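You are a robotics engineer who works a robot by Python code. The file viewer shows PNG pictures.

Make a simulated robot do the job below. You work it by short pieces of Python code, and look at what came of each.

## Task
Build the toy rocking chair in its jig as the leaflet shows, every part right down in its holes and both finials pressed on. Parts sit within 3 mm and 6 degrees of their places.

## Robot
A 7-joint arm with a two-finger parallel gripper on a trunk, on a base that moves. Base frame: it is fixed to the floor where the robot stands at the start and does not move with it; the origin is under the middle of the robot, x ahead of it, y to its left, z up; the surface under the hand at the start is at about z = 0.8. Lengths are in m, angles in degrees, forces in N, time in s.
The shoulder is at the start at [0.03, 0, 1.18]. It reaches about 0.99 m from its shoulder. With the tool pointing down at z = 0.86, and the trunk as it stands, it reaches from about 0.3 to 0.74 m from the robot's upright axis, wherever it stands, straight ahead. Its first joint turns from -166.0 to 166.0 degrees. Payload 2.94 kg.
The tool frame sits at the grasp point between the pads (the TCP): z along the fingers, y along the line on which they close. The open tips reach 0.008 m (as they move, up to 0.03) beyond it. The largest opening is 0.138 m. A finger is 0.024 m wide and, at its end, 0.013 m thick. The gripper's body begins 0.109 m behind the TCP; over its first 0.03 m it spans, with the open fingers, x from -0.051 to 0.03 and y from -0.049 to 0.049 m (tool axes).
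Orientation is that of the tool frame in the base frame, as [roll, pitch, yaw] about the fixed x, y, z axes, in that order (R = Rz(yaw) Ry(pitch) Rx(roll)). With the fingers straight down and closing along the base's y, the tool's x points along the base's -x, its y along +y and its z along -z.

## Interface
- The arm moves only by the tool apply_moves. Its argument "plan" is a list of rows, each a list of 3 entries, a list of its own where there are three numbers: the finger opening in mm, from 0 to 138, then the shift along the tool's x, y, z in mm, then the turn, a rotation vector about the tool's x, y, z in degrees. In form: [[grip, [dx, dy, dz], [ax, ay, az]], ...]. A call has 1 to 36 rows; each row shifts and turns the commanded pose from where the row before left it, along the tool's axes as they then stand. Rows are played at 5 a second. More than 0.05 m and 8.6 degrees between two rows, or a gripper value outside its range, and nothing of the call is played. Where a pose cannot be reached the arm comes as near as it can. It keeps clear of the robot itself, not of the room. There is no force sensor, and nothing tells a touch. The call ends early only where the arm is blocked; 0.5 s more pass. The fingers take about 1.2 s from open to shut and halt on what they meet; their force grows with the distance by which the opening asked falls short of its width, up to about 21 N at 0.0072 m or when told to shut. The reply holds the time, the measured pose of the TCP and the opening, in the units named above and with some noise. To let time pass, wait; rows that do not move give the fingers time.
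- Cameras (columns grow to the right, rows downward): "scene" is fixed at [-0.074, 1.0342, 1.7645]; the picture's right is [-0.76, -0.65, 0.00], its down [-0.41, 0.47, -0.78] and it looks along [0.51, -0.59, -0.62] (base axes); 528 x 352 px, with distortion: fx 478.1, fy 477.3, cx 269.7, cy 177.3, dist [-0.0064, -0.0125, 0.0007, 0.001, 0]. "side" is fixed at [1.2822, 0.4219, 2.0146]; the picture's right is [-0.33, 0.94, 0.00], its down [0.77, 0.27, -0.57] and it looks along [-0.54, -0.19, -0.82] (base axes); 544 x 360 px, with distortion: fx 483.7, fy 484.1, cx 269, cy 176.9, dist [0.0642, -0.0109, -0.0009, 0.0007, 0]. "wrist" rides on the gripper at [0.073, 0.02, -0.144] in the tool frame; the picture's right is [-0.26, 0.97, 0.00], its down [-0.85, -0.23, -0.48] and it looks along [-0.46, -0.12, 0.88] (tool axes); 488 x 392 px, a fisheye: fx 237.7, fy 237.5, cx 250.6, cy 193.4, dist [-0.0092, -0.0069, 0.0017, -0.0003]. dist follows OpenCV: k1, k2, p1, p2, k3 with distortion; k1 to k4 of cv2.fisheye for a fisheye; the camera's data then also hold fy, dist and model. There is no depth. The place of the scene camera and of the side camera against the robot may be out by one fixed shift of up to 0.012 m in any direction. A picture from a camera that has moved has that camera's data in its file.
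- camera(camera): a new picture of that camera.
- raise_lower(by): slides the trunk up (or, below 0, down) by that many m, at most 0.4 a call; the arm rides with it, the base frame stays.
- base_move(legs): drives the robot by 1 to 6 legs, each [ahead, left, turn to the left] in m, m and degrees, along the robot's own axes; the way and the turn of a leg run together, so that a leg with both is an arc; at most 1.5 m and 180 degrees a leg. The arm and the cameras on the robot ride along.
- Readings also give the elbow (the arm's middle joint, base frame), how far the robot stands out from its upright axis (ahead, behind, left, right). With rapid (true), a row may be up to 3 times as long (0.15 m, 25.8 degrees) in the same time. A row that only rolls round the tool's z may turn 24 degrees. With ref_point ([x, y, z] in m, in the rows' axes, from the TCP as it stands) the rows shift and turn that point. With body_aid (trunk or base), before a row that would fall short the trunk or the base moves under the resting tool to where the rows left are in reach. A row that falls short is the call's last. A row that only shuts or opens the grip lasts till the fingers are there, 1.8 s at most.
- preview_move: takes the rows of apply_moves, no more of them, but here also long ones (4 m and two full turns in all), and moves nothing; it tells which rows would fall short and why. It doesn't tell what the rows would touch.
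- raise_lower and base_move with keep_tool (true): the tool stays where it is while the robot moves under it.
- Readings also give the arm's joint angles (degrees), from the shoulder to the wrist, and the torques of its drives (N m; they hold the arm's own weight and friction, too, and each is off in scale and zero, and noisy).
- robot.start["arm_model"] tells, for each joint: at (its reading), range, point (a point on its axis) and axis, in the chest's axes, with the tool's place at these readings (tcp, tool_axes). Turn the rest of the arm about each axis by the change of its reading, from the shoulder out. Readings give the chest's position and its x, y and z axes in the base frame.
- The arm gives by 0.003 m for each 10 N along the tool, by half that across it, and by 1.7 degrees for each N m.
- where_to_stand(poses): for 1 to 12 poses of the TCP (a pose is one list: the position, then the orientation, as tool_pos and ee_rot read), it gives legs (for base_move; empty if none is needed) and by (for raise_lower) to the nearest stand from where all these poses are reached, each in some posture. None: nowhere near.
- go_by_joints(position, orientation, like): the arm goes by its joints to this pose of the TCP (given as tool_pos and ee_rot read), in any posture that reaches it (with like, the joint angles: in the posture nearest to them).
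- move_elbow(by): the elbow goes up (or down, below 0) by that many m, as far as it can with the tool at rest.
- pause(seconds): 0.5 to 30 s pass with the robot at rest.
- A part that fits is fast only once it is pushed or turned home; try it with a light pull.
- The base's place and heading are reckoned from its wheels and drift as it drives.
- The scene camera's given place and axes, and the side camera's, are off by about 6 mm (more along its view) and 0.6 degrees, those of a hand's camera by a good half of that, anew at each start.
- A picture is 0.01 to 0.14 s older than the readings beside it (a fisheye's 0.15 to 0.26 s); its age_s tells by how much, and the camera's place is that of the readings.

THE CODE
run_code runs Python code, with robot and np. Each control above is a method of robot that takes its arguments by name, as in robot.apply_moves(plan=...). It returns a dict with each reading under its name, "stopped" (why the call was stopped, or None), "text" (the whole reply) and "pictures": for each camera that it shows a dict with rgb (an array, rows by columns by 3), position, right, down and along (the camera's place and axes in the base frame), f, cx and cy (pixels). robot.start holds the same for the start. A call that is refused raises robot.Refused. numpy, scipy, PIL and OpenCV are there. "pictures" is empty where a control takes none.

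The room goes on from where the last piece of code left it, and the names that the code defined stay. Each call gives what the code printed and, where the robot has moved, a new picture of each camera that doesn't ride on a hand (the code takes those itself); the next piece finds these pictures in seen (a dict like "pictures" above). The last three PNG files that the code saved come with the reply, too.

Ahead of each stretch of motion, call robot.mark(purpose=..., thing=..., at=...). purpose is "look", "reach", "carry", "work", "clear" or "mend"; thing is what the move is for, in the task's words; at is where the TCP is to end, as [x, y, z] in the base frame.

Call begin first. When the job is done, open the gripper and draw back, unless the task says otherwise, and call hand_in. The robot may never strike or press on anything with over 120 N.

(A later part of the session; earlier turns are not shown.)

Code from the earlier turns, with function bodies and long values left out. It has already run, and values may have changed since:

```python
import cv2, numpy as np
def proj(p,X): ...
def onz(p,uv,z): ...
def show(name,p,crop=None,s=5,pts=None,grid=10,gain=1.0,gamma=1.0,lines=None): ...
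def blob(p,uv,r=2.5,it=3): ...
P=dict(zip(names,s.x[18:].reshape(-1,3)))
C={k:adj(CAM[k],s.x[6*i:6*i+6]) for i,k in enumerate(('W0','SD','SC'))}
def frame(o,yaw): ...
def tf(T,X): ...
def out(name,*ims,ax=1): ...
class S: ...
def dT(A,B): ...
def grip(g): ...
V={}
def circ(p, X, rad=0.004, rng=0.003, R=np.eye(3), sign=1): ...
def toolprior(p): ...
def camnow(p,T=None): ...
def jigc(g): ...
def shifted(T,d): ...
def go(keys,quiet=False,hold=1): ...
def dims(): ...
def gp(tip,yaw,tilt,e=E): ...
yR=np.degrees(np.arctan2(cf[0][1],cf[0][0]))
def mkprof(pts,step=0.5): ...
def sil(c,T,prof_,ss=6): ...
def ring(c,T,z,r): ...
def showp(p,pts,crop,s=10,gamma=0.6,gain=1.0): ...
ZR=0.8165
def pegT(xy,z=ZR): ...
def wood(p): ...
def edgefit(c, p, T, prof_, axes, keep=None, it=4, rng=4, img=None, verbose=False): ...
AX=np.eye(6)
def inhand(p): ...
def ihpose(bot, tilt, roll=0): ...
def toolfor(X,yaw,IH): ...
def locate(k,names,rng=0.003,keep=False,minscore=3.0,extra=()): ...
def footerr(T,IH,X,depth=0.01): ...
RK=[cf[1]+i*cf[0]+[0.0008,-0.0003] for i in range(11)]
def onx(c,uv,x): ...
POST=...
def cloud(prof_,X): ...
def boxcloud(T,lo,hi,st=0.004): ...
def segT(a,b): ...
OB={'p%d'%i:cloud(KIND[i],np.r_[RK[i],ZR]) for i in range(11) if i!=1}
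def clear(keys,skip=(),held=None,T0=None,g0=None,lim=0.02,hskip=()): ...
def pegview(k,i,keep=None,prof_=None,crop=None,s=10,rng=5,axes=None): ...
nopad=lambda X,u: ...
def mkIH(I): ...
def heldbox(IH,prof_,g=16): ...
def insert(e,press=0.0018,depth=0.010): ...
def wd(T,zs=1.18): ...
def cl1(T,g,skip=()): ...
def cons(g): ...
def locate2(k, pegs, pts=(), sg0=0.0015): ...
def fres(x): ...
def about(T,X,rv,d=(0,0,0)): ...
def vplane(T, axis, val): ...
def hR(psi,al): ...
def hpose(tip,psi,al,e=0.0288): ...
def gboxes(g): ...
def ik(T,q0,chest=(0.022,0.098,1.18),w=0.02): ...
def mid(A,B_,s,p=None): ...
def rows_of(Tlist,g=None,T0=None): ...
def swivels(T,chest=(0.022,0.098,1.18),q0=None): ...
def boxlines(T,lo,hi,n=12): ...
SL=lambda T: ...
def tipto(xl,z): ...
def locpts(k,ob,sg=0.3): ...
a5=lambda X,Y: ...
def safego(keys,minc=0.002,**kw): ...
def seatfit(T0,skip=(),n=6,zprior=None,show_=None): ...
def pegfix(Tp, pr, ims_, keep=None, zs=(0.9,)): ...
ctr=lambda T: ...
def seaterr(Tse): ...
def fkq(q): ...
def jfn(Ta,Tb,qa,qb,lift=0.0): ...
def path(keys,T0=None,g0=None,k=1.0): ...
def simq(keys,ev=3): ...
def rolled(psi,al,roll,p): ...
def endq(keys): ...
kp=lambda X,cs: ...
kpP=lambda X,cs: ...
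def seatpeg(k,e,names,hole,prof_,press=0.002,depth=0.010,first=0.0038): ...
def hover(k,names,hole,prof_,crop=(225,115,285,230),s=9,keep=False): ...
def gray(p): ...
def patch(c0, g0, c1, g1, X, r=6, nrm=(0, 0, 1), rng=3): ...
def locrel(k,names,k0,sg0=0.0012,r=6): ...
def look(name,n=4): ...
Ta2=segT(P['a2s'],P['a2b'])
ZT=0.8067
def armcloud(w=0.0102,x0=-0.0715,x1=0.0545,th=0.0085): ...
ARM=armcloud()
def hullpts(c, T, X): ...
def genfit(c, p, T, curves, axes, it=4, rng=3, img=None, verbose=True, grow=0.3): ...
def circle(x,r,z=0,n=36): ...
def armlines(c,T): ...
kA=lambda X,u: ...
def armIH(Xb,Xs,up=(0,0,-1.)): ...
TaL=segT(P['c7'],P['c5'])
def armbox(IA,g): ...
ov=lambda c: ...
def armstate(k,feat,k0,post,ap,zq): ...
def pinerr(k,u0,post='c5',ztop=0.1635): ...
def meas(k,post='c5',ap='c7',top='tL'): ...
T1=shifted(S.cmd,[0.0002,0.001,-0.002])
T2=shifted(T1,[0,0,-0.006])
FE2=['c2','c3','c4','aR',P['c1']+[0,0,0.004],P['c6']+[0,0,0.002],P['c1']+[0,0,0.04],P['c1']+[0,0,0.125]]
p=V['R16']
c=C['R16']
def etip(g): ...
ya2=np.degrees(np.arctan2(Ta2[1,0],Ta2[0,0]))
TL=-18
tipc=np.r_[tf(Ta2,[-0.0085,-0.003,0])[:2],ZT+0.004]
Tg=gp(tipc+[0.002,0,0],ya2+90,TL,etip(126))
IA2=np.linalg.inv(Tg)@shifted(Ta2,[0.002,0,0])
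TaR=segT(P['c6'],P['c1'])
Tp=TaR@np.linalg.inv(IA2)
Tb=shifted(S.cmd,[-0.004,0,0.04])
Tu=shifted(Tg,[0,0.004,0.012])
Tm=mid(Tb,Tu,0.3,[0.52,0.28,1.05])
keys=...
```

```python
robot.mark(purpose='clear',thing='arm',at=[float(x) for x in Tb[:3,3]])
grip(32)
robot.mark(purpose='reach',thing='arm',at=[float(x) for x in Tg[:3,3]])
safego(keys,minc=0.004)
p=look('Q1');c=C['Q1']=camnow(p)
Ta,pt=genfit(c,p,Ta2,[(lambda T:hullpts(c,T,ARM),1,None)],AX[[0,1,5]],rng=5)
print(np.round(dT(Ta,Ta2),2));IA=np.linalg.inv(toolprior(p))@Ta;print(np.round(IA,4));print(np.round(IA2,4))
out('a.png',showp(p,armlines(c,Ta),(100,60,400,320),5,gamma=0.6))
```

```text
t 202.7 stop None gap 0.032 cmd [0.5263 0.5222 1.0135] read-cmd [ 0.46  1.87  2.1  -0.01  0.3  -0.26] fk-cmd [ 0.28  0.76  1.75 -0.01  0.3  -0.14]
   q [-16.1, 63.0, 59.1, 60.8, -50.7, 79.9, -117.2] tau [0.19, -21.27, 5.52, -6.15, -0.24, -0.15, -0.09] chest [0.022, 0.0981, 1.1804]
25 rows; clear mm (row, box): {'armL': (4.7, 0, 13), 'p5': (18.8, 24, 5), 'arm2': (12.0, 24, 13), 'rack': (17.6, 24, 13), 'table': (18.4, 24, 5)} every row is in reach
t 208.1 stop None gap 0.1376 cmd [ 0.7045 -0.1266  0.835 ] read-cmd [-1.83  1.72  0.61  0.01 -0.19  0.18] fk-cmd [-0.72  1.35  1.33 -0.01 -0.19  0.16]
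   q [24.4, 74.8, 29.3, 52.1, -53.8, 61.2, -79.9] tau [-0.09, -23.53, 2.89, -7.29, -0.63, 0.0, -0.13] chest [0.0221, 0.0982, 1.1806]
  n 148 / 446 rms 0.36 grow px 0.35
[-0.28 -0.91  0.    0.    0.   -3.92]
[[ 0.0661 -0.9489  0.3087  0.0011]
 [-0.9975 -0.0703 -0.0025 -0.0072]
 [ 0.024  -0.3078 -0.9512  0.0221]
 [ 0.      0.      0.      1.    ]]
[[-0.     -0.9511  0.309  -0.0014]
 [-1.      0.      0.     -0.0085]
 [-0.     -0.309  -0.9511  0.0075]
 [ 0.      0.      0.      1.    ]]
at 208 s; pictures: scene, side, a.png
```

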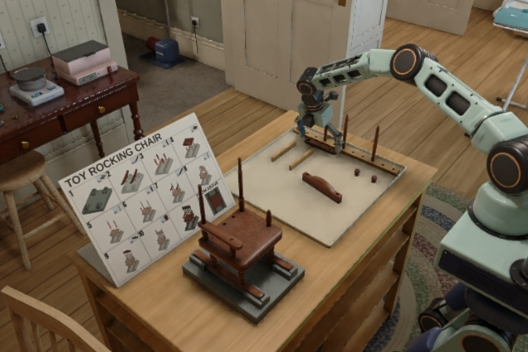

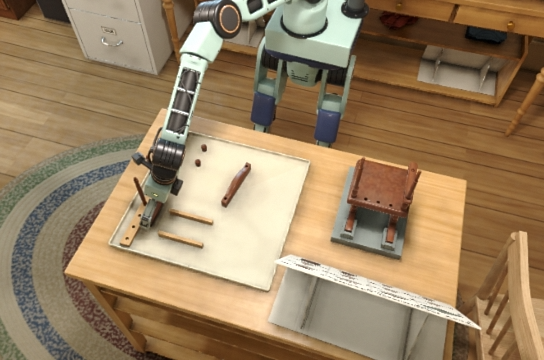

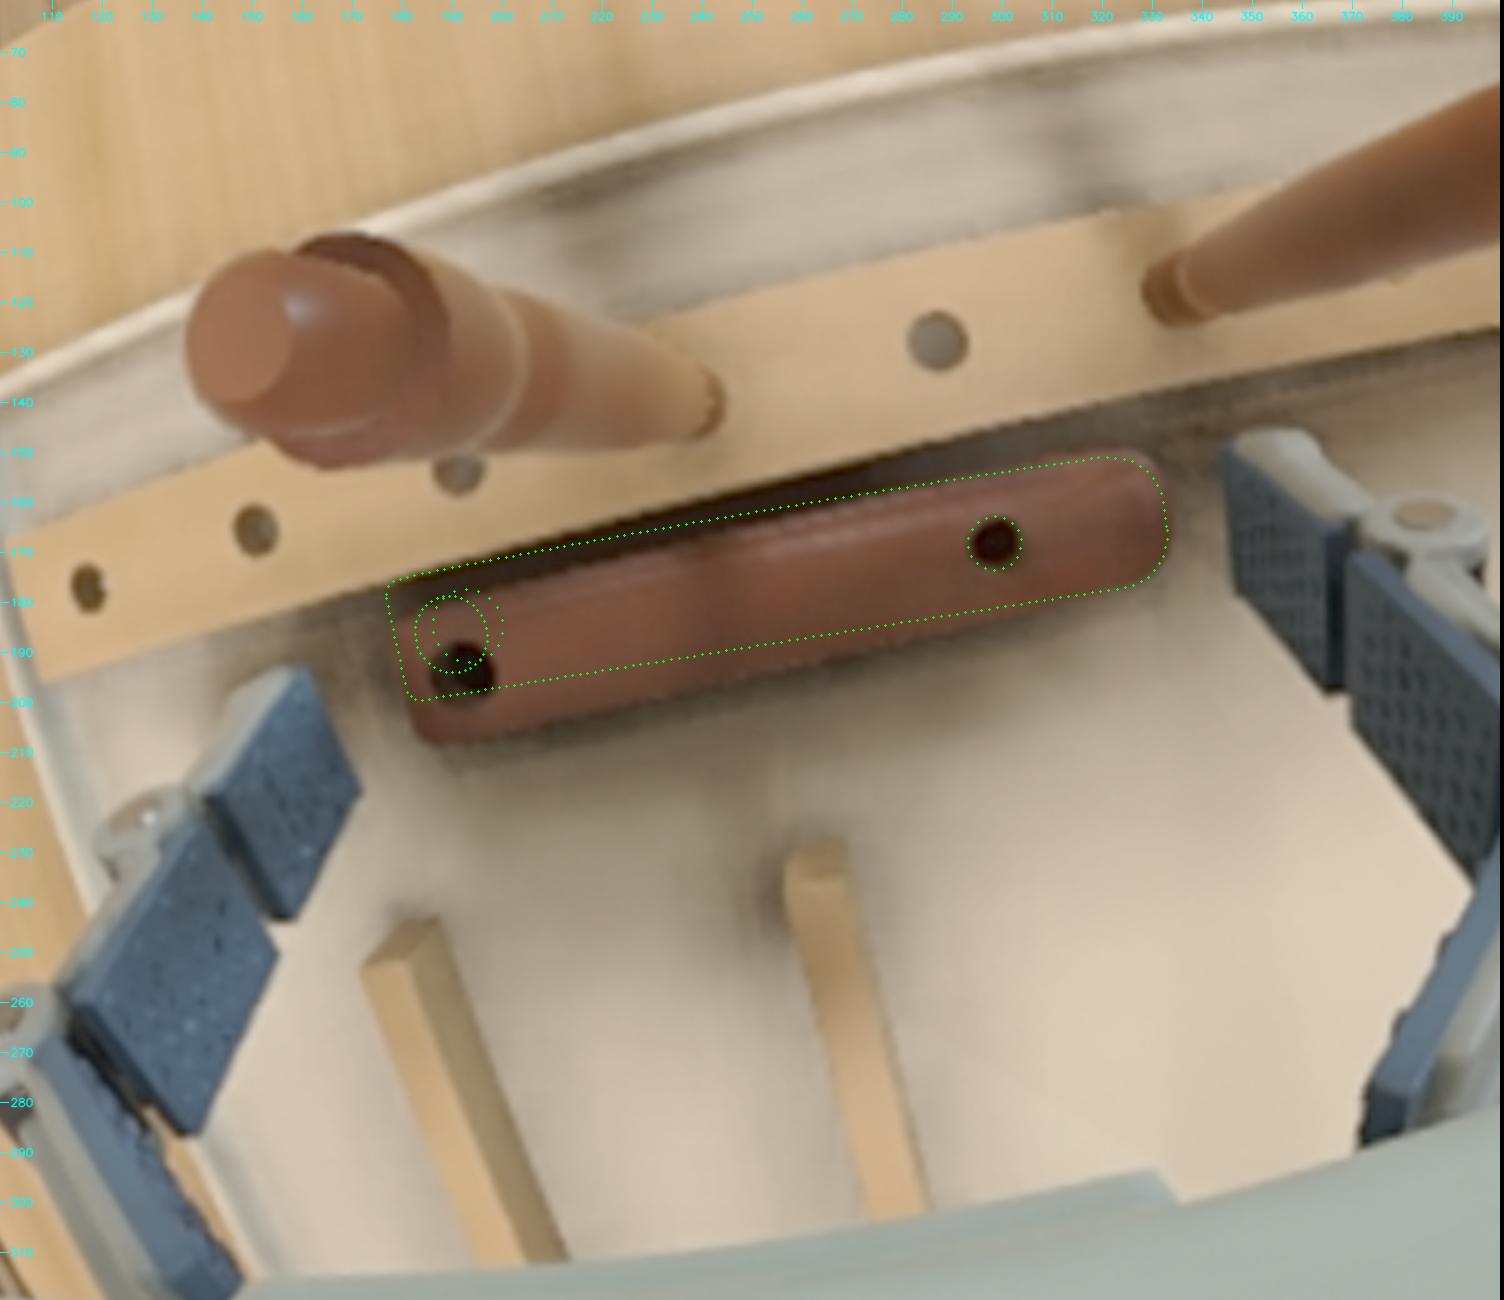

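```python
c=camnow(p)
for i in (6,8): P['r%d'%i]=np.r_[RK[i],ZR]
P['r9']=np.r_[RK[8]+(RK[8]-RK[4])/4,ZR];P['r10']=np.r_[RK[8]+(RK[8]-RK[4])/2,ZR]
P['q2s']=tf(Ta2,[-0.04375,0,0]);P['q2b']=tf(Ta2,[0.04375,0,0])
ob=[(n,circ(c,onz(c,u,P[n][2]),r,0.0012)[1]) for n,u,r in (('r6',[287.2,127.8],.0041),('r9',[150.5,165.8],.0041),('r10',[117.5,177.5],.0041),('q2s',[298.6,168],.0041),('q2b',[192.2,194],.0058))];print(ob)
T=locpts('Q1',ob);c=C['Q1'];ch=inhand(p)
Xs,Xb=onz(c,ob[3][1],0.8154),onz(c,ob[4][1],0.8154);print(Xs,Xb,np.linalg.norm(Xs-Xb));Ta=segT(Xs,Xb)
IA=np.linalg.inv(T)@Ta;print(np.round(IA,4))
tips=[proj(ch,[[x,s*0.0688,z] for x in np.linspace(-0.012,0.012,7) for z in (etip(137.6),etip(137.6)-0.0285)]) for s in (1,-1)]
out('a.png',showp(p,armlines(c,Ta)+tips,(130,130,380,250),6,gamma=0.5))
```

```text
[('r6', array([287.2307, 127.839 ])), ('r9', array([150.5713, 165.6578])), ('r10', array([117.0564, 177.2355])), ('q2s', array([298.666 , 168.1201])), ('q2b', array([191.9603, 194.5255]))]
Q1 T-cmd [-0.54  0.01 -0.55  0.04 -0.09  0.03] T-prior [ 0.76 -2.   -1.67  0.02  0.05 -0.08] res [[-0.2, 0.3], [0.1, 0.1], [0.2, 0.0], [0.6, -0.0], [-0.7, -0.7]]
[ 0.6678 -0.133   0.8154] [ 0.7544 -0.129   0.8154] 0.08664316134108307
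[[-0.0085 -0.9512  0.3084 -0.0014]
 [-1.      0.0084 -0.0017 -0.0069]
 [-0.001  -0.3084 -0.9512  0.0196]
 [ 0.      0.      0.      1.    ]]
at 208 s; pictures: a.png
```

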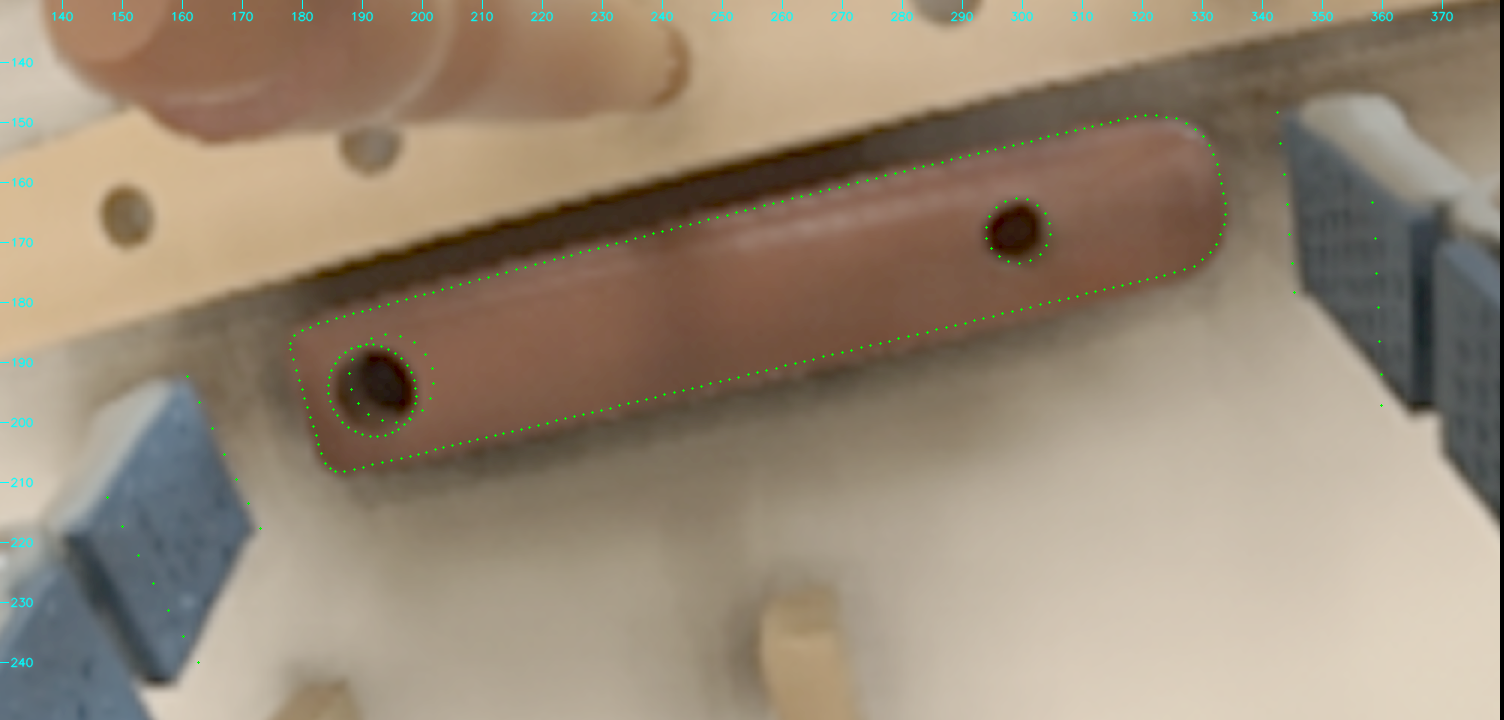

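```python
d=S.cmd[:3,:3]@np.array([0,0.0016,0.0132])
print(d)
Tn=about(S.cmd,S.cmd[:3,3],[0,0,0.4],d)
go([dict(T=Tn,g=135,v=0.03,ramp=0.3)],hold=0)
grip(0)
p=look('Q2');c=camnow(p);ch=inhand(p)
tips=[proj(ch,[[x,s*p['gap']/2,z] for x in np.linspace(-0.012,0.012,7) for z in (etip(p['gap']*1000),)]) for s in (1,-1)]
out('a.png',showp(p,armlines(ch,IA2)+tips,(130,130,380,250),6,gamma=0.5))
```

```text
[-0.0015 -0.0041 -0.0126]
t 209.1 stop None gap 0.1376 cmd [ 0.7031 -0.1308  0.8224] read-cmd [-0.18  0.65  1.37  0.1   0.   -0.28] fk-cmd [-0.07  0.84  1.95 -0.03 -0.17 -0.19]
   q [24.5, 76.1, 28.9, 51.3, -54.0, 60.4, -80.2] tau [-0.57, -23.14, 2.85, -7.43, -0.56, 0.08, -0.15] chest [0.0222, 0.0982, 1.1806]
t 210.2 stop None gap 0.1259 cmd [ 0.7031 -0.1308  0.8224] read-cmd [-1.28  0.15  1.07  0.01 -0.19 -0.12] fk-cmd [-0.19  1.    1.17  0.07 -0.16 -0.29]
   q [24.5, 76.2, 28.9, 51.2, -53.9, 60.4, -80.2] tau [-0.27, -23.04, 2.97, -7.74, -0.65, 0.09, -0.13] chest [0.0222, 0.0982, 1.1806]
at 210 s; pictures: scene, side, a.png
```

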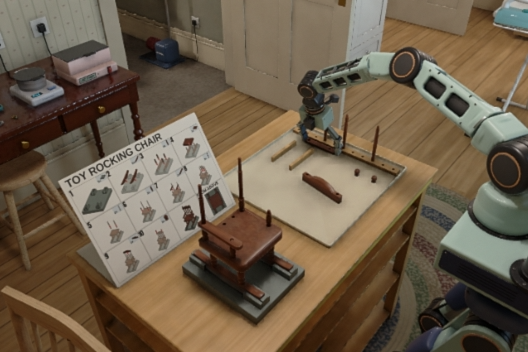

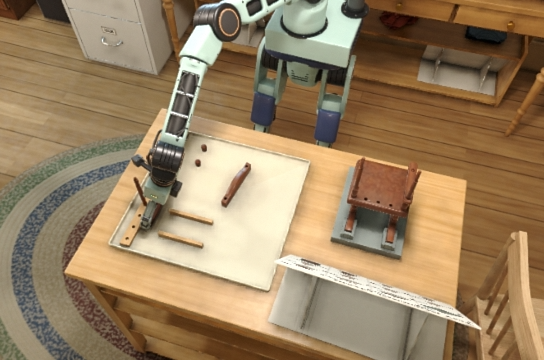

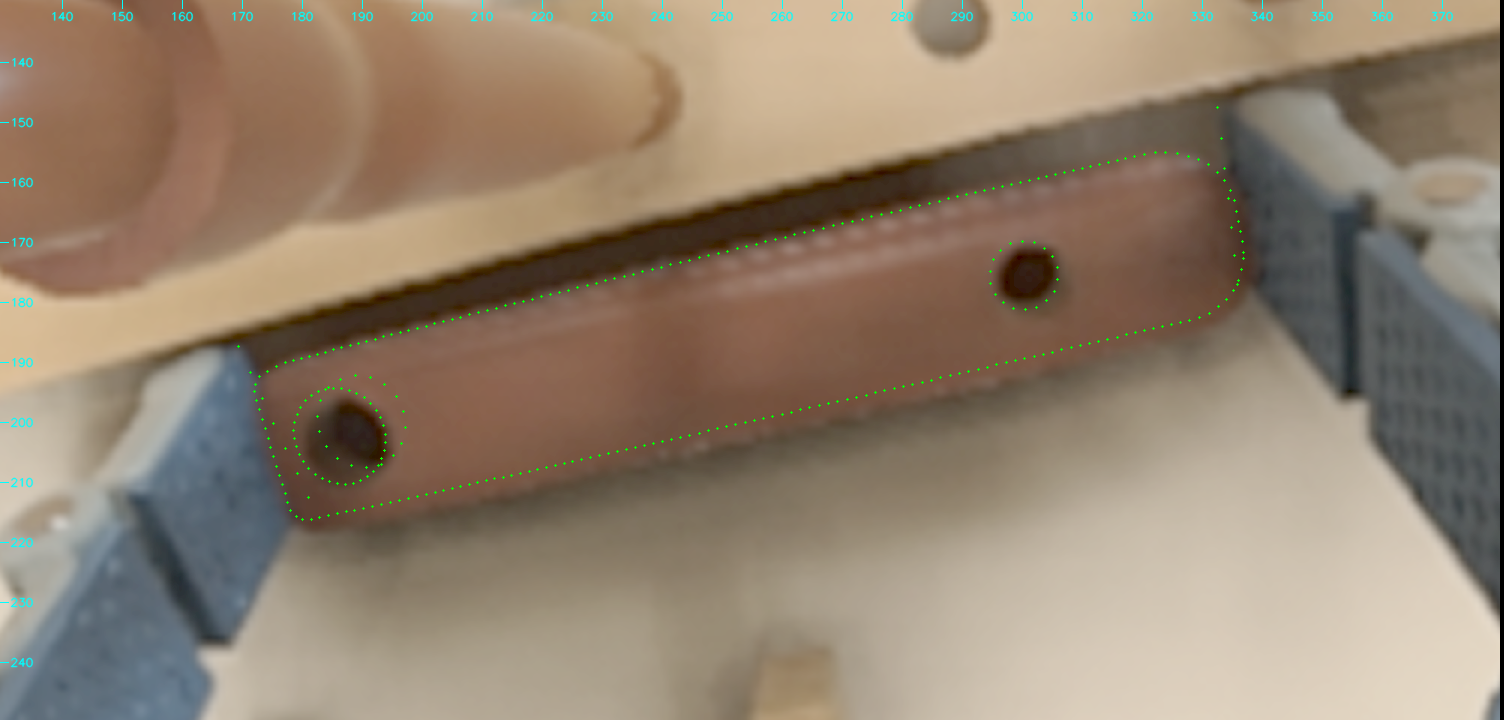

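```python
OB.pop('arm2',None)
robot.mark(purpose='carry',thing='arm',at=[float(x) for x in Tp[:3,3]])
go([dict(T=shifted(S.cmd,[0,0.002,0.012]),v=0.05,ramp=0.3),dict(T=shifted(S.cmd,[-0.004,0.022,0.05]),v=0.08,ramp=0.4,ov=0.3)],hold=0)
p=look('Q3');ch=inhand(p)
out('a.png',showp(p,armlines(ch,IA2),(160,140,360,230),7,gamma=0.6),show(None,V['Q2'],(160,140,360,230),7,gamma=0.6),ax=0)
```

```text
t 211.7 stop None gap 0.1259 cmd [ 0.6991 -0.1088  0.8724] read-cmd [-1.58  0.25  2.07  0.01 -0.19 -0.12] fk-cmd [-1.12  0.92  0.88  0.01 -0.08 -0.24]
   q [24.9, 69.6, 31.1, 57.5, -54.0, 63.0, -77.6] tau [-0.6, -22.32, 3.43, -7.71, -0.55, 0.17, -0.14] chest [0.0222, 0.0982, 1.1806]
at 212 s; pictures: scene, side, a.png
```

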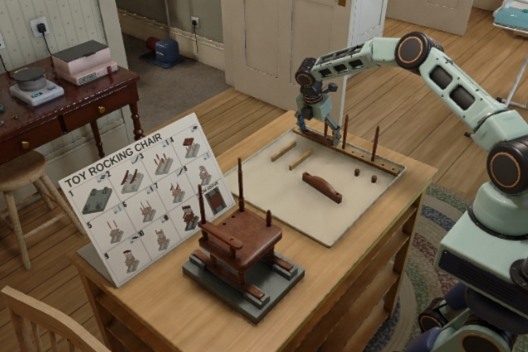

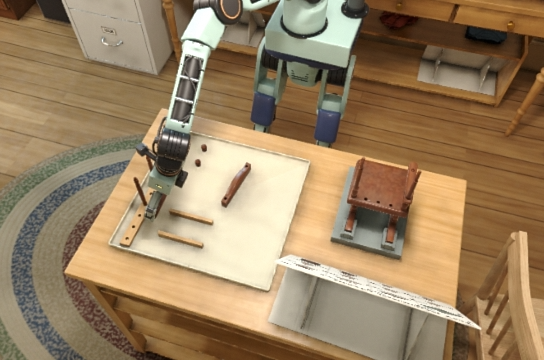

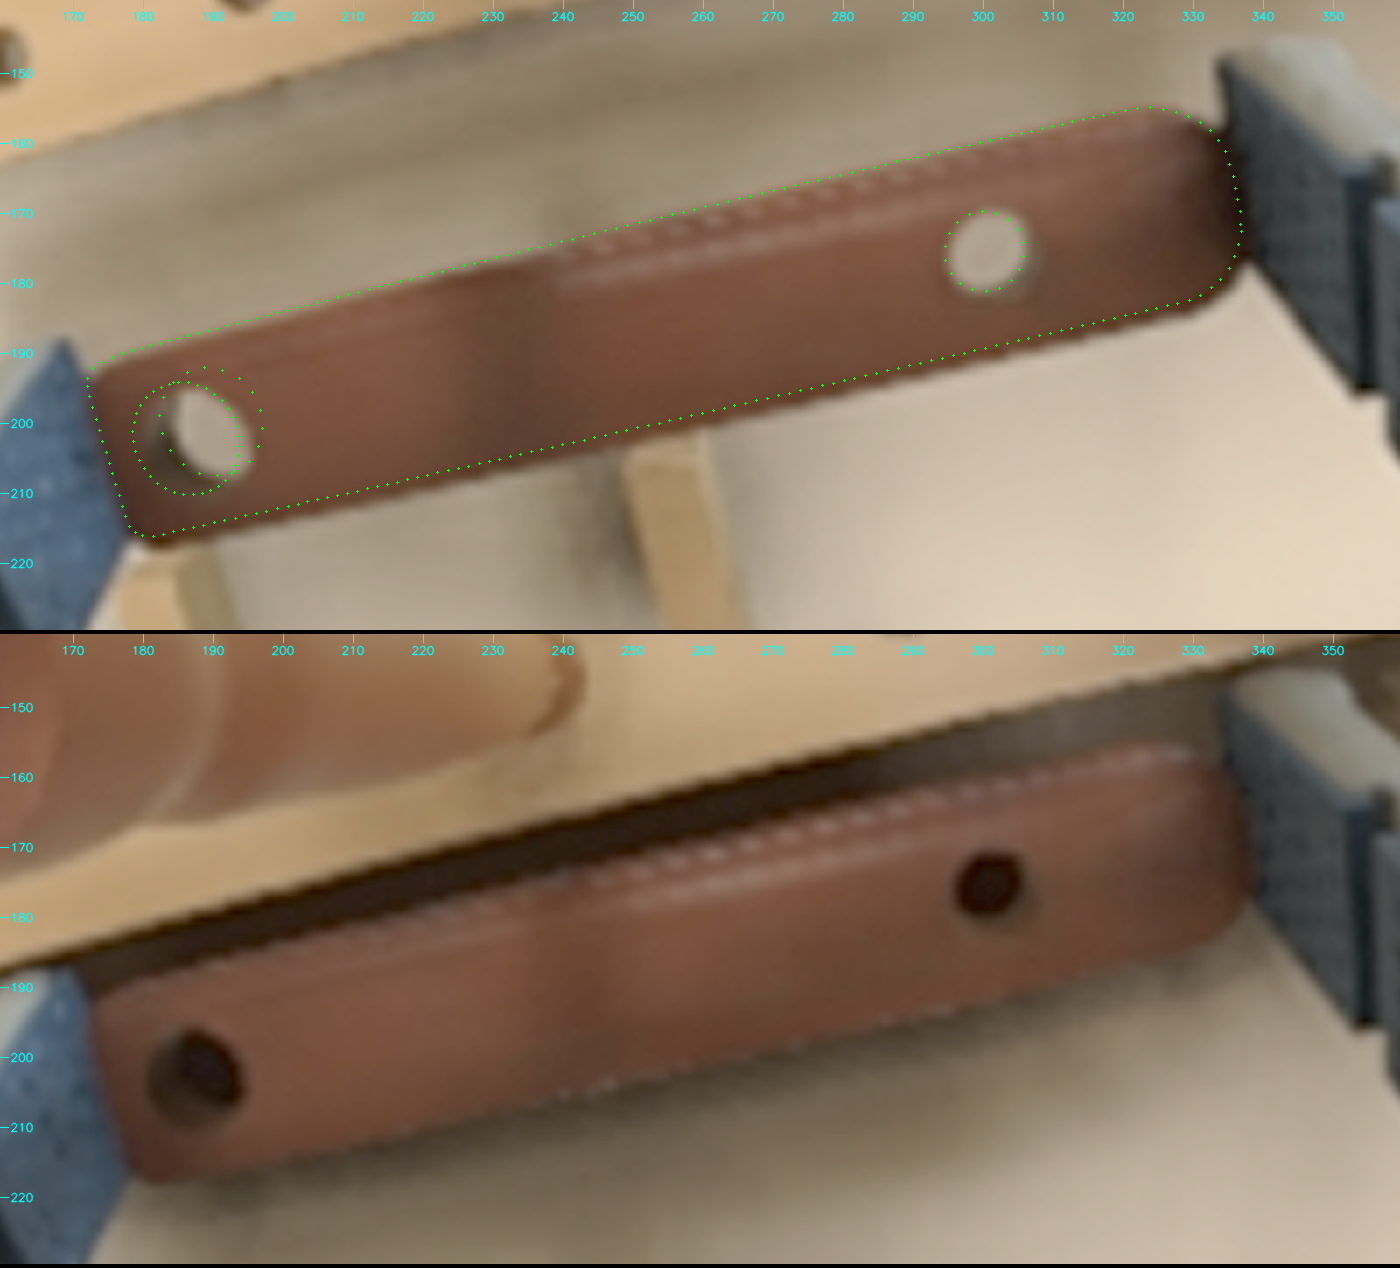

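```python
from matplotlib.path import Path as MP
```

```text
Traceback (most recent call last):
  File "code148", line 1, in <module>
    from matplotlib.path import Path as MP
ModuleNotFoundError: No module named 'matplotlib'
at 212 s; pictures: none, as the robot has not moved
```

```python
def inside(poly,u): 
    pl=np.ascontiguousarray(poly,np.float32);return np.array([cv2.pointPolygonTest(pl,(float(a),float(b)),True)>0.15 for a,b in u])
def holecurves(c,T0,x,r,th=0.0085):
    top,bot=circle(x,r,0,48),circle(x,r,-th,48)
    mt=inside(proj(c,tf(T0,bot)),proj(c,tf(T0,top)));mb=inside(proj(c,tf(T0,top)),proj(c,tf(T0,bot)))
    return [(lambda T:top,-1,lambda X,u:mt),(lambda T:bot,-1,lambda X,u:mb)]
p=V['Q3'];ch=inhand(p);A0=IA2.copy()
axs=[np.r_[A0[:3,0],0,0,0],np.r_[A0[:3,1],0,0,0],np.r_[A0[:3,2],0,0,0],np.r_[0,0,0,A0[:3,2]]]
for it in range(2):
    cur=[(lambda T:hullpts(ch,T,ARM),1,lambda X,u:(X[:,0]>-0.062)&(X[:,0]<0.048))]+holecurves(ch,A0,0.04375,0.0058)+holecurves(ch,A0,-0.04375,0.0041)
    A0,pt=genfit(ch,p,A0,cur,axs,rng=2.5)
    print(np.round(dT(A0,IA2),2))
A1,pt=genfit(ch,p,A0,cur[1:],axs,rng=2.5);print(np.round(dT(A1,IA2),2))
def armlines(c,T): return [proj(c,tf(T,hullpts(c,T,ARM)))[::2]]+[proj(c,tf(T,circle(x,r,z)))[::2] for x,r in ((0.04375,0.0058),(-0.04375,0.0041)) for z in (0,-0.0085)]
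out('a.png',showp(p,armlines(ch,A1),(170,185,210,222),18,gamma=0.6),showp(p,armlines(ch,A1),(285,155,325,192),18,gamma=0.6))
```

```text
n 438 / 453 rms 0.23 grow px 0.45
[ 0.23  1.76 -2.63  0.09  0.   -0.26]
  n 438 / 452 rms 0.23 grow px 0.44
[ 0.22  1.76 -2.62  0.08  0.   -0.25]
  n 77 / 78 rms 0.27 grow px -0.6
[-1.11  0.95  0.61  0.03  0.   -0.09]
at 212 s; pictures: a.png
```

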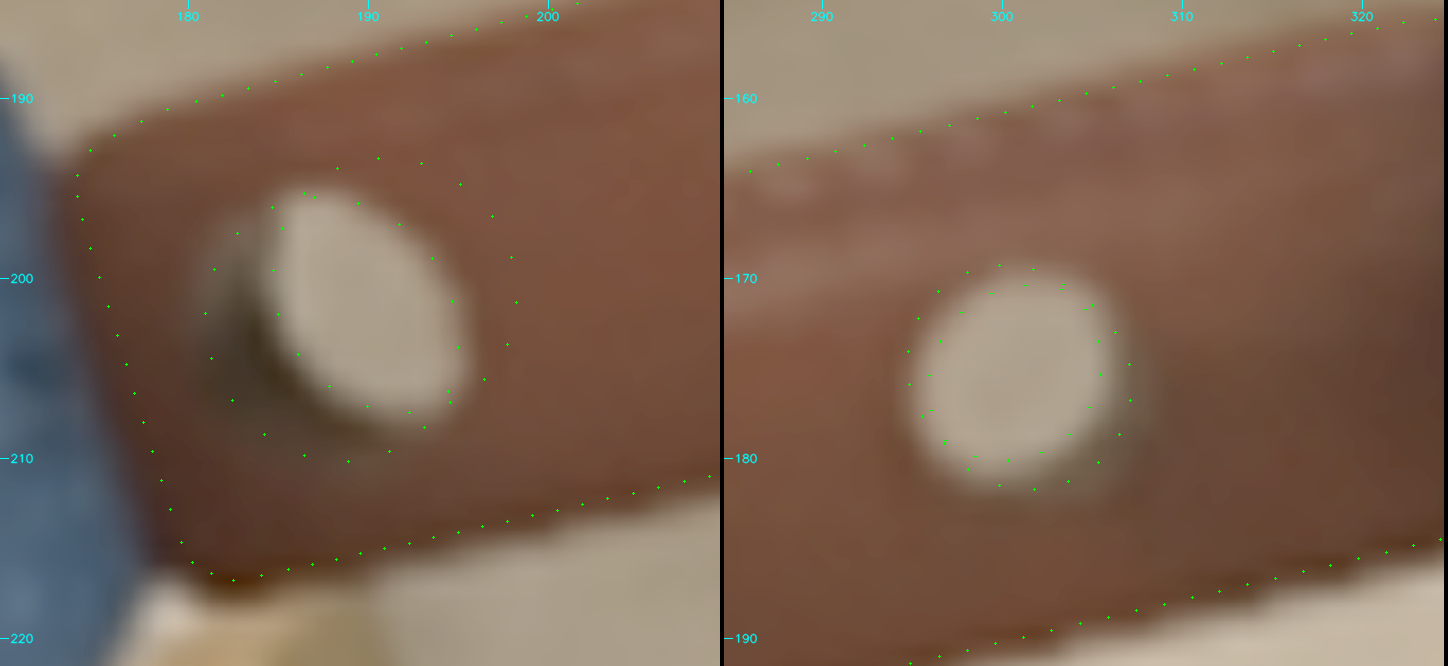

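```python
IA=A1.copy()
Th=shifted(TaR,[-0.0005,-0.0008,0.1235+0.009])@np.linalg.inv(IA);print(np.round(Th[:3,3],4))
T2=shifted(S.cmd,[0,0,Th[2,3]+0.014-S.cmd[2,3]])
keys=[dict(T=T2,v=0.17,ramp=0.4),dict(T=shifted(Th,[0,0,0.014]),v=0.22,ov=1.85,ramp=0.6),dict(T=Th,v=0.05,ov=0.35)]
safego(keys,held=armbox(IA,126),minc=0.006,lim=0.05,skip=('table',))
p=look('Q4');c=camnow(p);ch=inhand(p)
out('a.png',showp(p,ov(c)+armlines(ch,IA),(130,120,380,320),4,gamma=0.7),showp(p,[sil(c,frame(P['c1'],0),POST)[::8]],(170,185,215,222),14,gamma=0.7))
```

```text
[0.5189 0.3939 1.1354]
21 rows; clear mm (row, box): {'p5': (33.5, 1, 5), 'p7': (36.3, 0, 24), 'postR': (4.3, 20, 26)} every row is in reach
Traceback (most recent call last):
  File "code150", line 5, in <module>
    safego(keys,held=armbox(IA,126),minc=0.006,lim=0.05,skip=('table',))
    ~~~~~~^^^^^^^^^^^^^^^^^^^^^^^^^^^^^^^^^^^^^^^^^^^^^^^^^^^^^^^^^^^^^^
  File "code71", line 4, in safego
    if bad: raise RuntimeError('too close %s'%bad)
            ^^^^^^^^^^^^^^^^^^^^^^^^^^^^^^^^^^^^^^
RuntimeError: too close {'postR': (np.float64(0.0043251550400150544), 20, 26)}
at 212 s; pictures: scene, side
```

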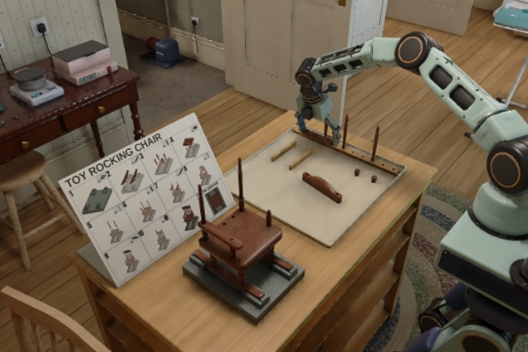

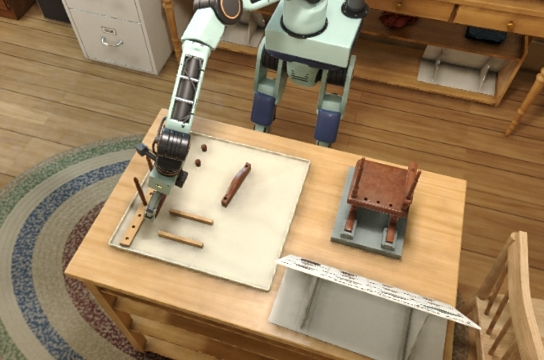

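```python
safego(keys,held=armbox(IA,126),minc=0.004,lim=0.05,skip=('table',))
p=look('Q4');c=camnow(p);ch=inhand(p)
out('a.png',showp(p,ov(c)+armlines(ch,IA),(130,120,380,320),4,gamma=0.7),showp(p,[sil(c,frame(P['c1'],0),POST)[::8]],(170,185,215,222),14,gamma=0.7))
```

```text
21 rows; clear mm (row, box): {'p5': (33.5, 1, 5), 'p7': (36.3, 0, 24), 'postR': (4.3, 20, 26)} every row is in reach
t 216.2 stop None gap 0.1259 cmd [0.5189 0.3939 1.1354] read-cmd [-0.    0.61  2.02  0.2   0.1   0.03] fk-cmd [-0.57 -0.06  0.16  0.12  0.16 -0.01]
   q [-16.9, 44.4, 43.0, 64.5, -39.4, 95.6, -36.5] tau [0.18, -19.33, 3.73, -7.51, -0.4, 0.38, -0.08] chest [0.0216, 0.0981, 1.1791]
at 216 s; pictures: scene, side, a.png
```

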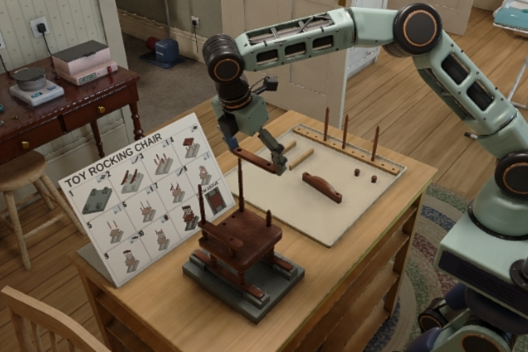

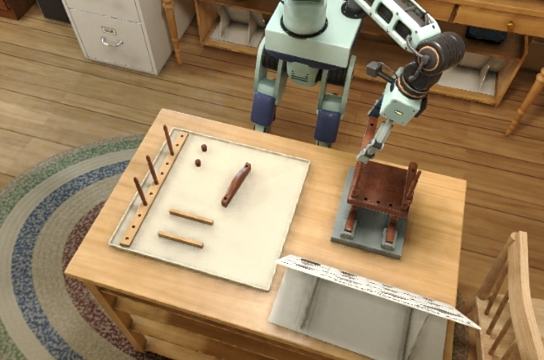

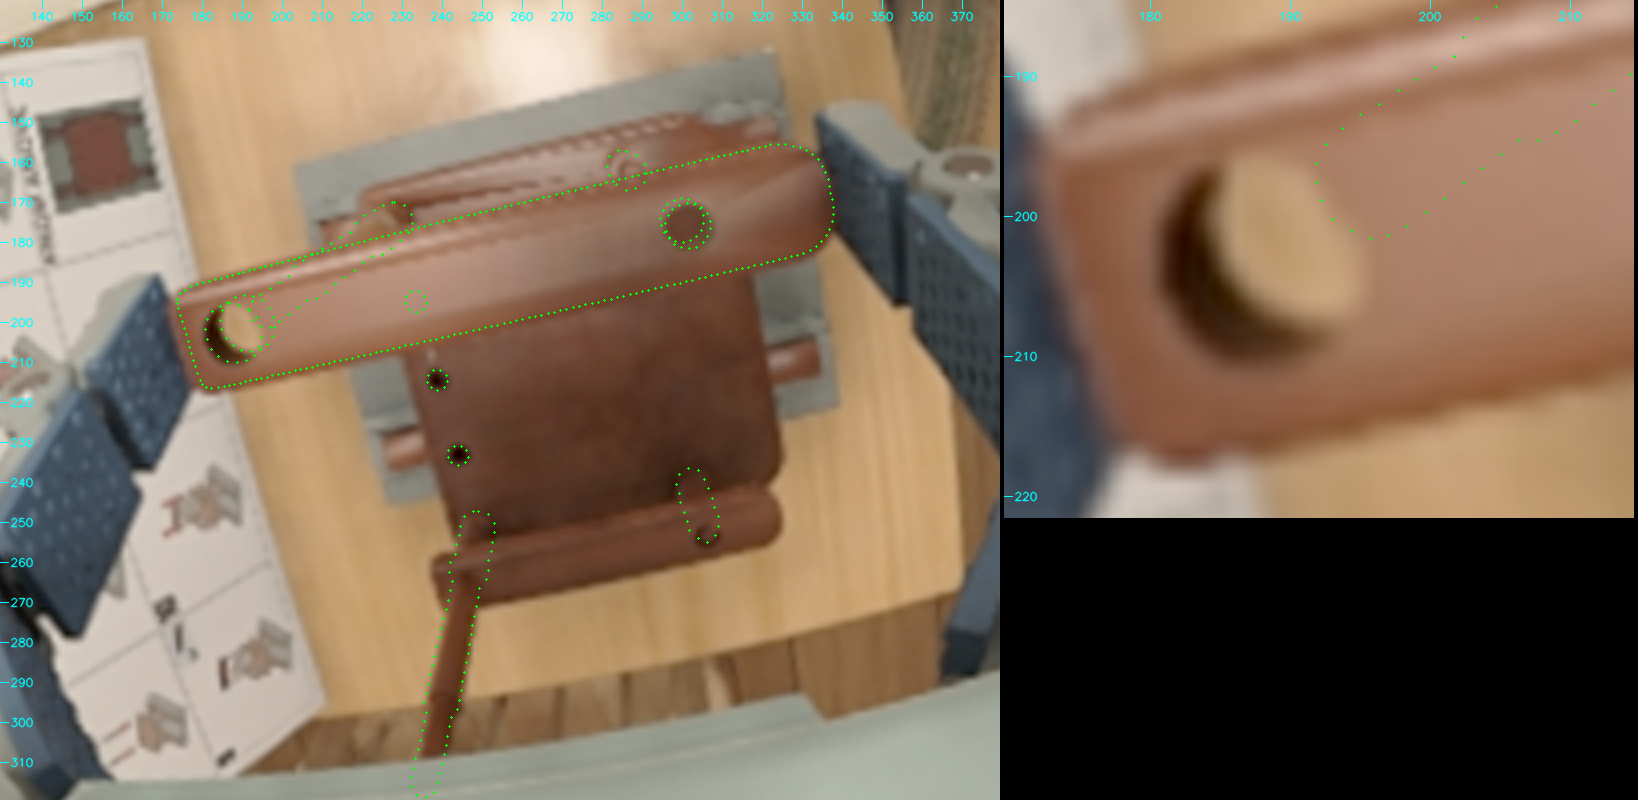

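```python
ob=[('c%d'%i,circ(c,P['c%d'%i],0.0041,0.003)[1]) for i in (3,4)]
P['aL']=P['c7']+[0,0,0.0485]
ob.append(('aL',blob(p,[305.8,253.4],2.5)));print(ob)
T=locate2('Q4',[(POST,frame(P['c5'],0),lambda X,cs:(X[:,2]>0.055)&(cs[:,1]<305))],ob)
F=T@IA;print('big',np.round((tf(F,[0.04375,0,-0.0085])-P['tR'])*1000,2),'small',np.round((tf(F,[-0.04375,0,-0.0085])-P['aR'])*1000,2),'tilt',np.round(np.degrees(F[:2,2]),2))
c=C['Q4']
out('a.png',showp(p,ov(c),(200,140,340,320),7,gamma=0.7))
```

```text
[('c3', array([239.0139, 214.3894])), ('c4', array([244.2135, 233.169 ])), ('aL', array([305.1672, 254.8195]))]
Q4 T-cmd [-0.03 -0.75  5.74  0.15  0.22  0.12] T-prior [-0.07 -1.3   4.13 -0.05  0.11  0.13] res [[1.0, -7.1], [-1.0, 0.7], [-0.0, 0.3], [-0.1, 0.2], [0.3, -2.1]]
big [-0.6  -1.4  14.55] small [ -0.59  -1.59 128.79] tilt [ 0.22 -0.15]
at 216 s; pictures: a.png
```

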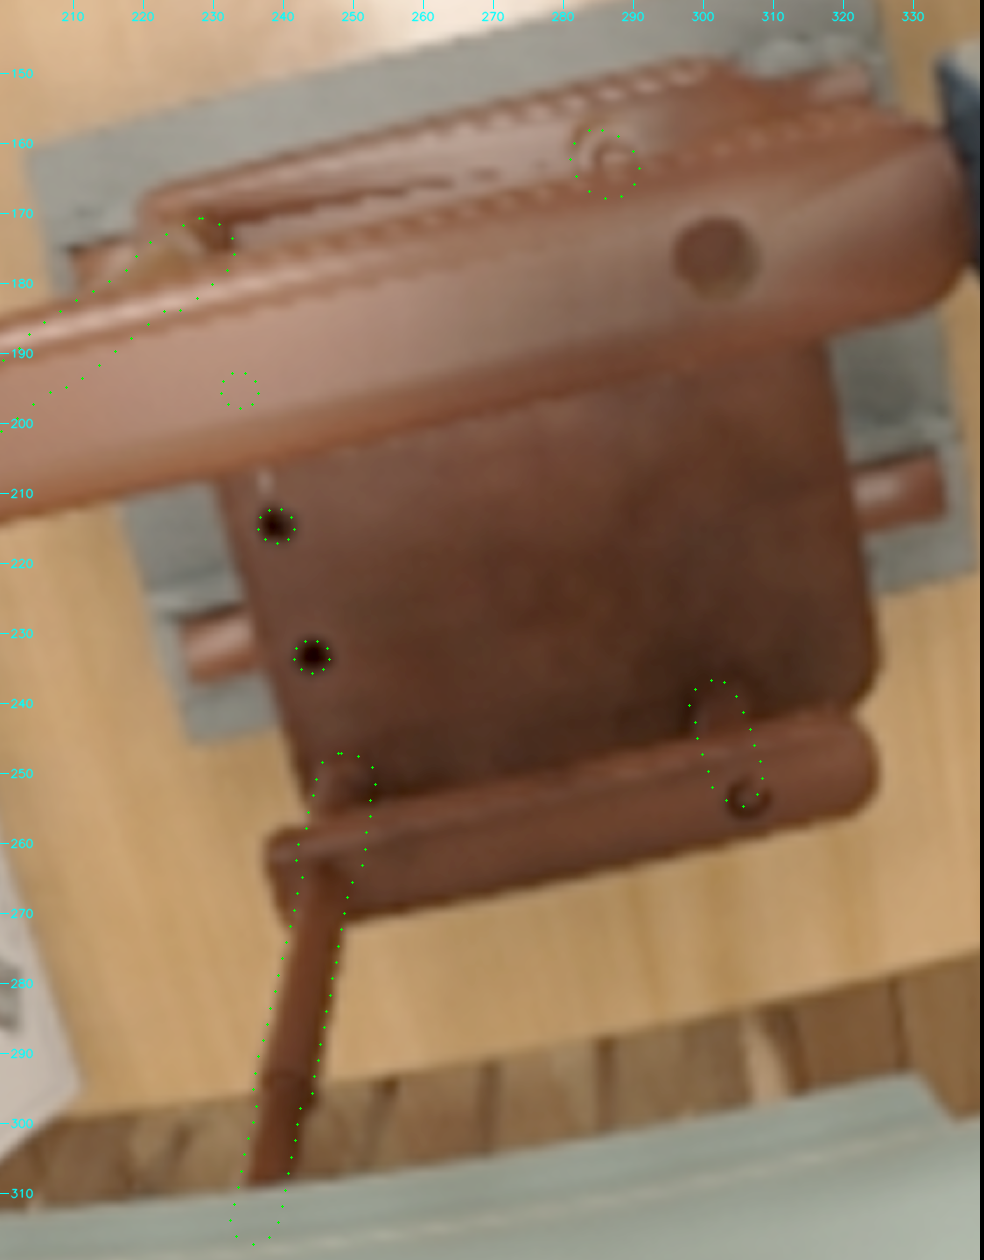

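```python
P['aR']=P['c6']+[0,0,0.0495];P['aL']=P['c7']+[0,0,0.049]
ob=ob[:2]+[('aL',np.array([306.0,253.4])),('aR',np.array([286.6,162.2]))]
T=locpts('Q4',ob)
F=T@IA;eb=tf(F,[0.04375,0,-0.0085])-P['tR'];print('big',np.round(eb*1000,2),'small',np.round((tf(F,[-0.04375,0,-0.0085])-P['aR'])*1000,2),'tilt',np.round(np.degrees(F[:2,2]),2))
c=C['Q4']
out('a.png',showp(p,ov(c),(200,140,340,320),7,gamma=0.7))
```

```text
Q4 T-cmd [-0.46  1.25  1.19  0.15  0.03 -0.08] T-prior [-0.49  0.7  -0.43 -0.04 -0.08 -0.08] res [[-0.4, -0.1], [-0.3, 0.0], [0.2, -0.6], [0.5, 0.6]]
big [-0.96  0.42 10.17] small [ -0.97   0.54 124.61] tilt [ 0.03 -0.15]
at 216 s; pictures: a.png
```

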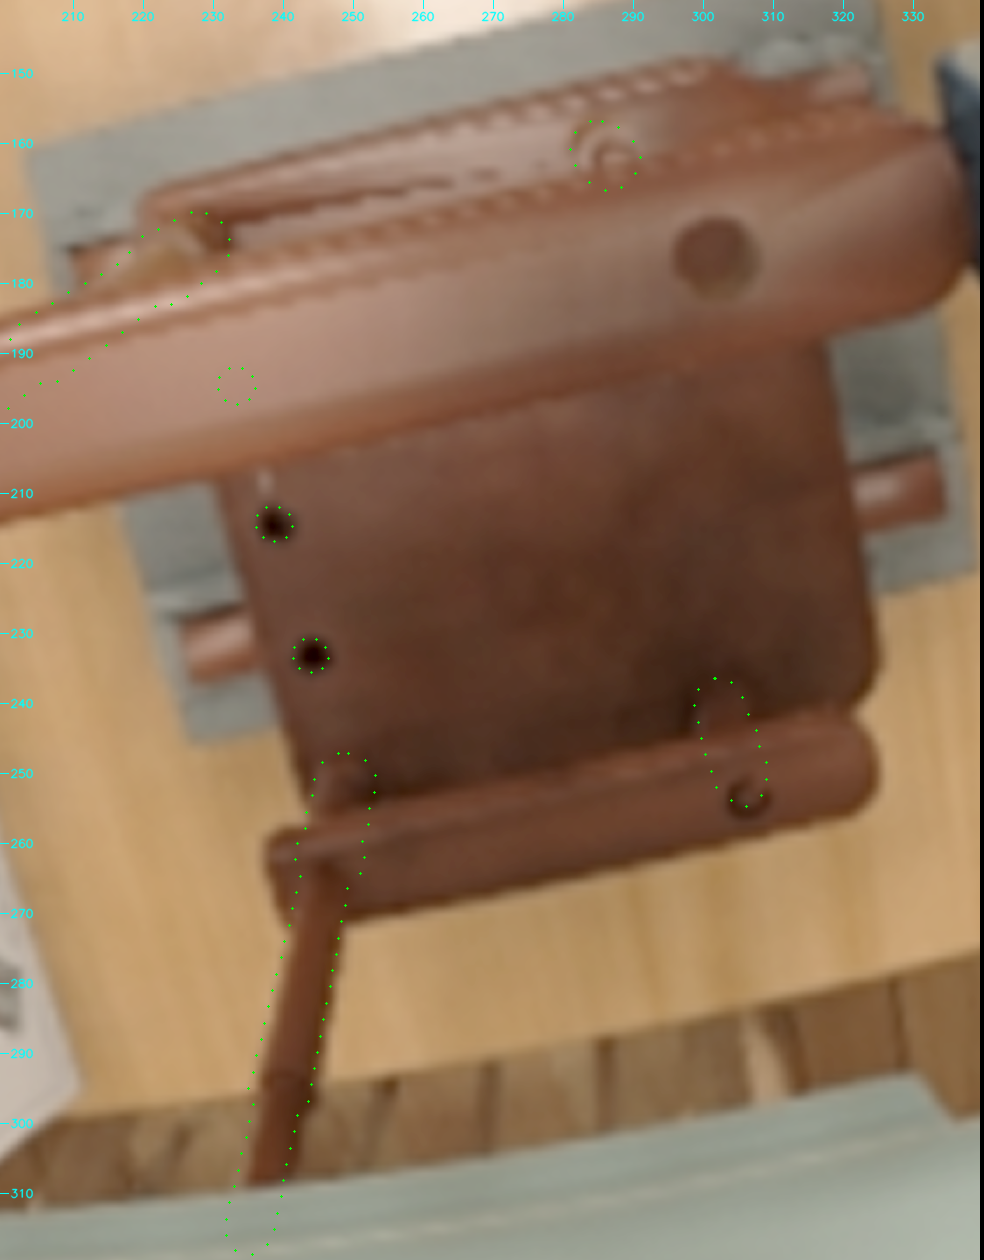

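```python
T1=shifted(S.cmd,[0.0009,-0.0004,-0.005]);T2=shifted(T1,[0,0,-0.039])
go([dict(T=T1,v=0.03,ramp=0.3),dict(T=T2,v=0.05,ramp=0.5,ov=0.25)])
p=look('Q5');c=camnow(p);ch=inhand(p)
out('a.png',showp(p,ov(c),(150,130,370,320),4,gamma=0.7),show(None,p,(160,185,215,225),14,gamma=0.7))
```

```text
t 218.1 stop None gap 0.1259 cmd [0.5198 0.3935 1.0914] read-cmd [-0.8  -0.59  1.52  0.2   0.1   0.03] fk-cmd [-1.12  0.14  0.44  0.16  0.11  0.08]
   q [-16.4, 46.0, 41.9, 69.2, -40.0, 90.0, -34.4] tau [-0.17, -18.83, 3.74, -7.44, -0.52, 0.35, -0.09] chest [0.0217, 0.0981, 1.1791]
at 218 s; pictures: scene, side, a.png
```

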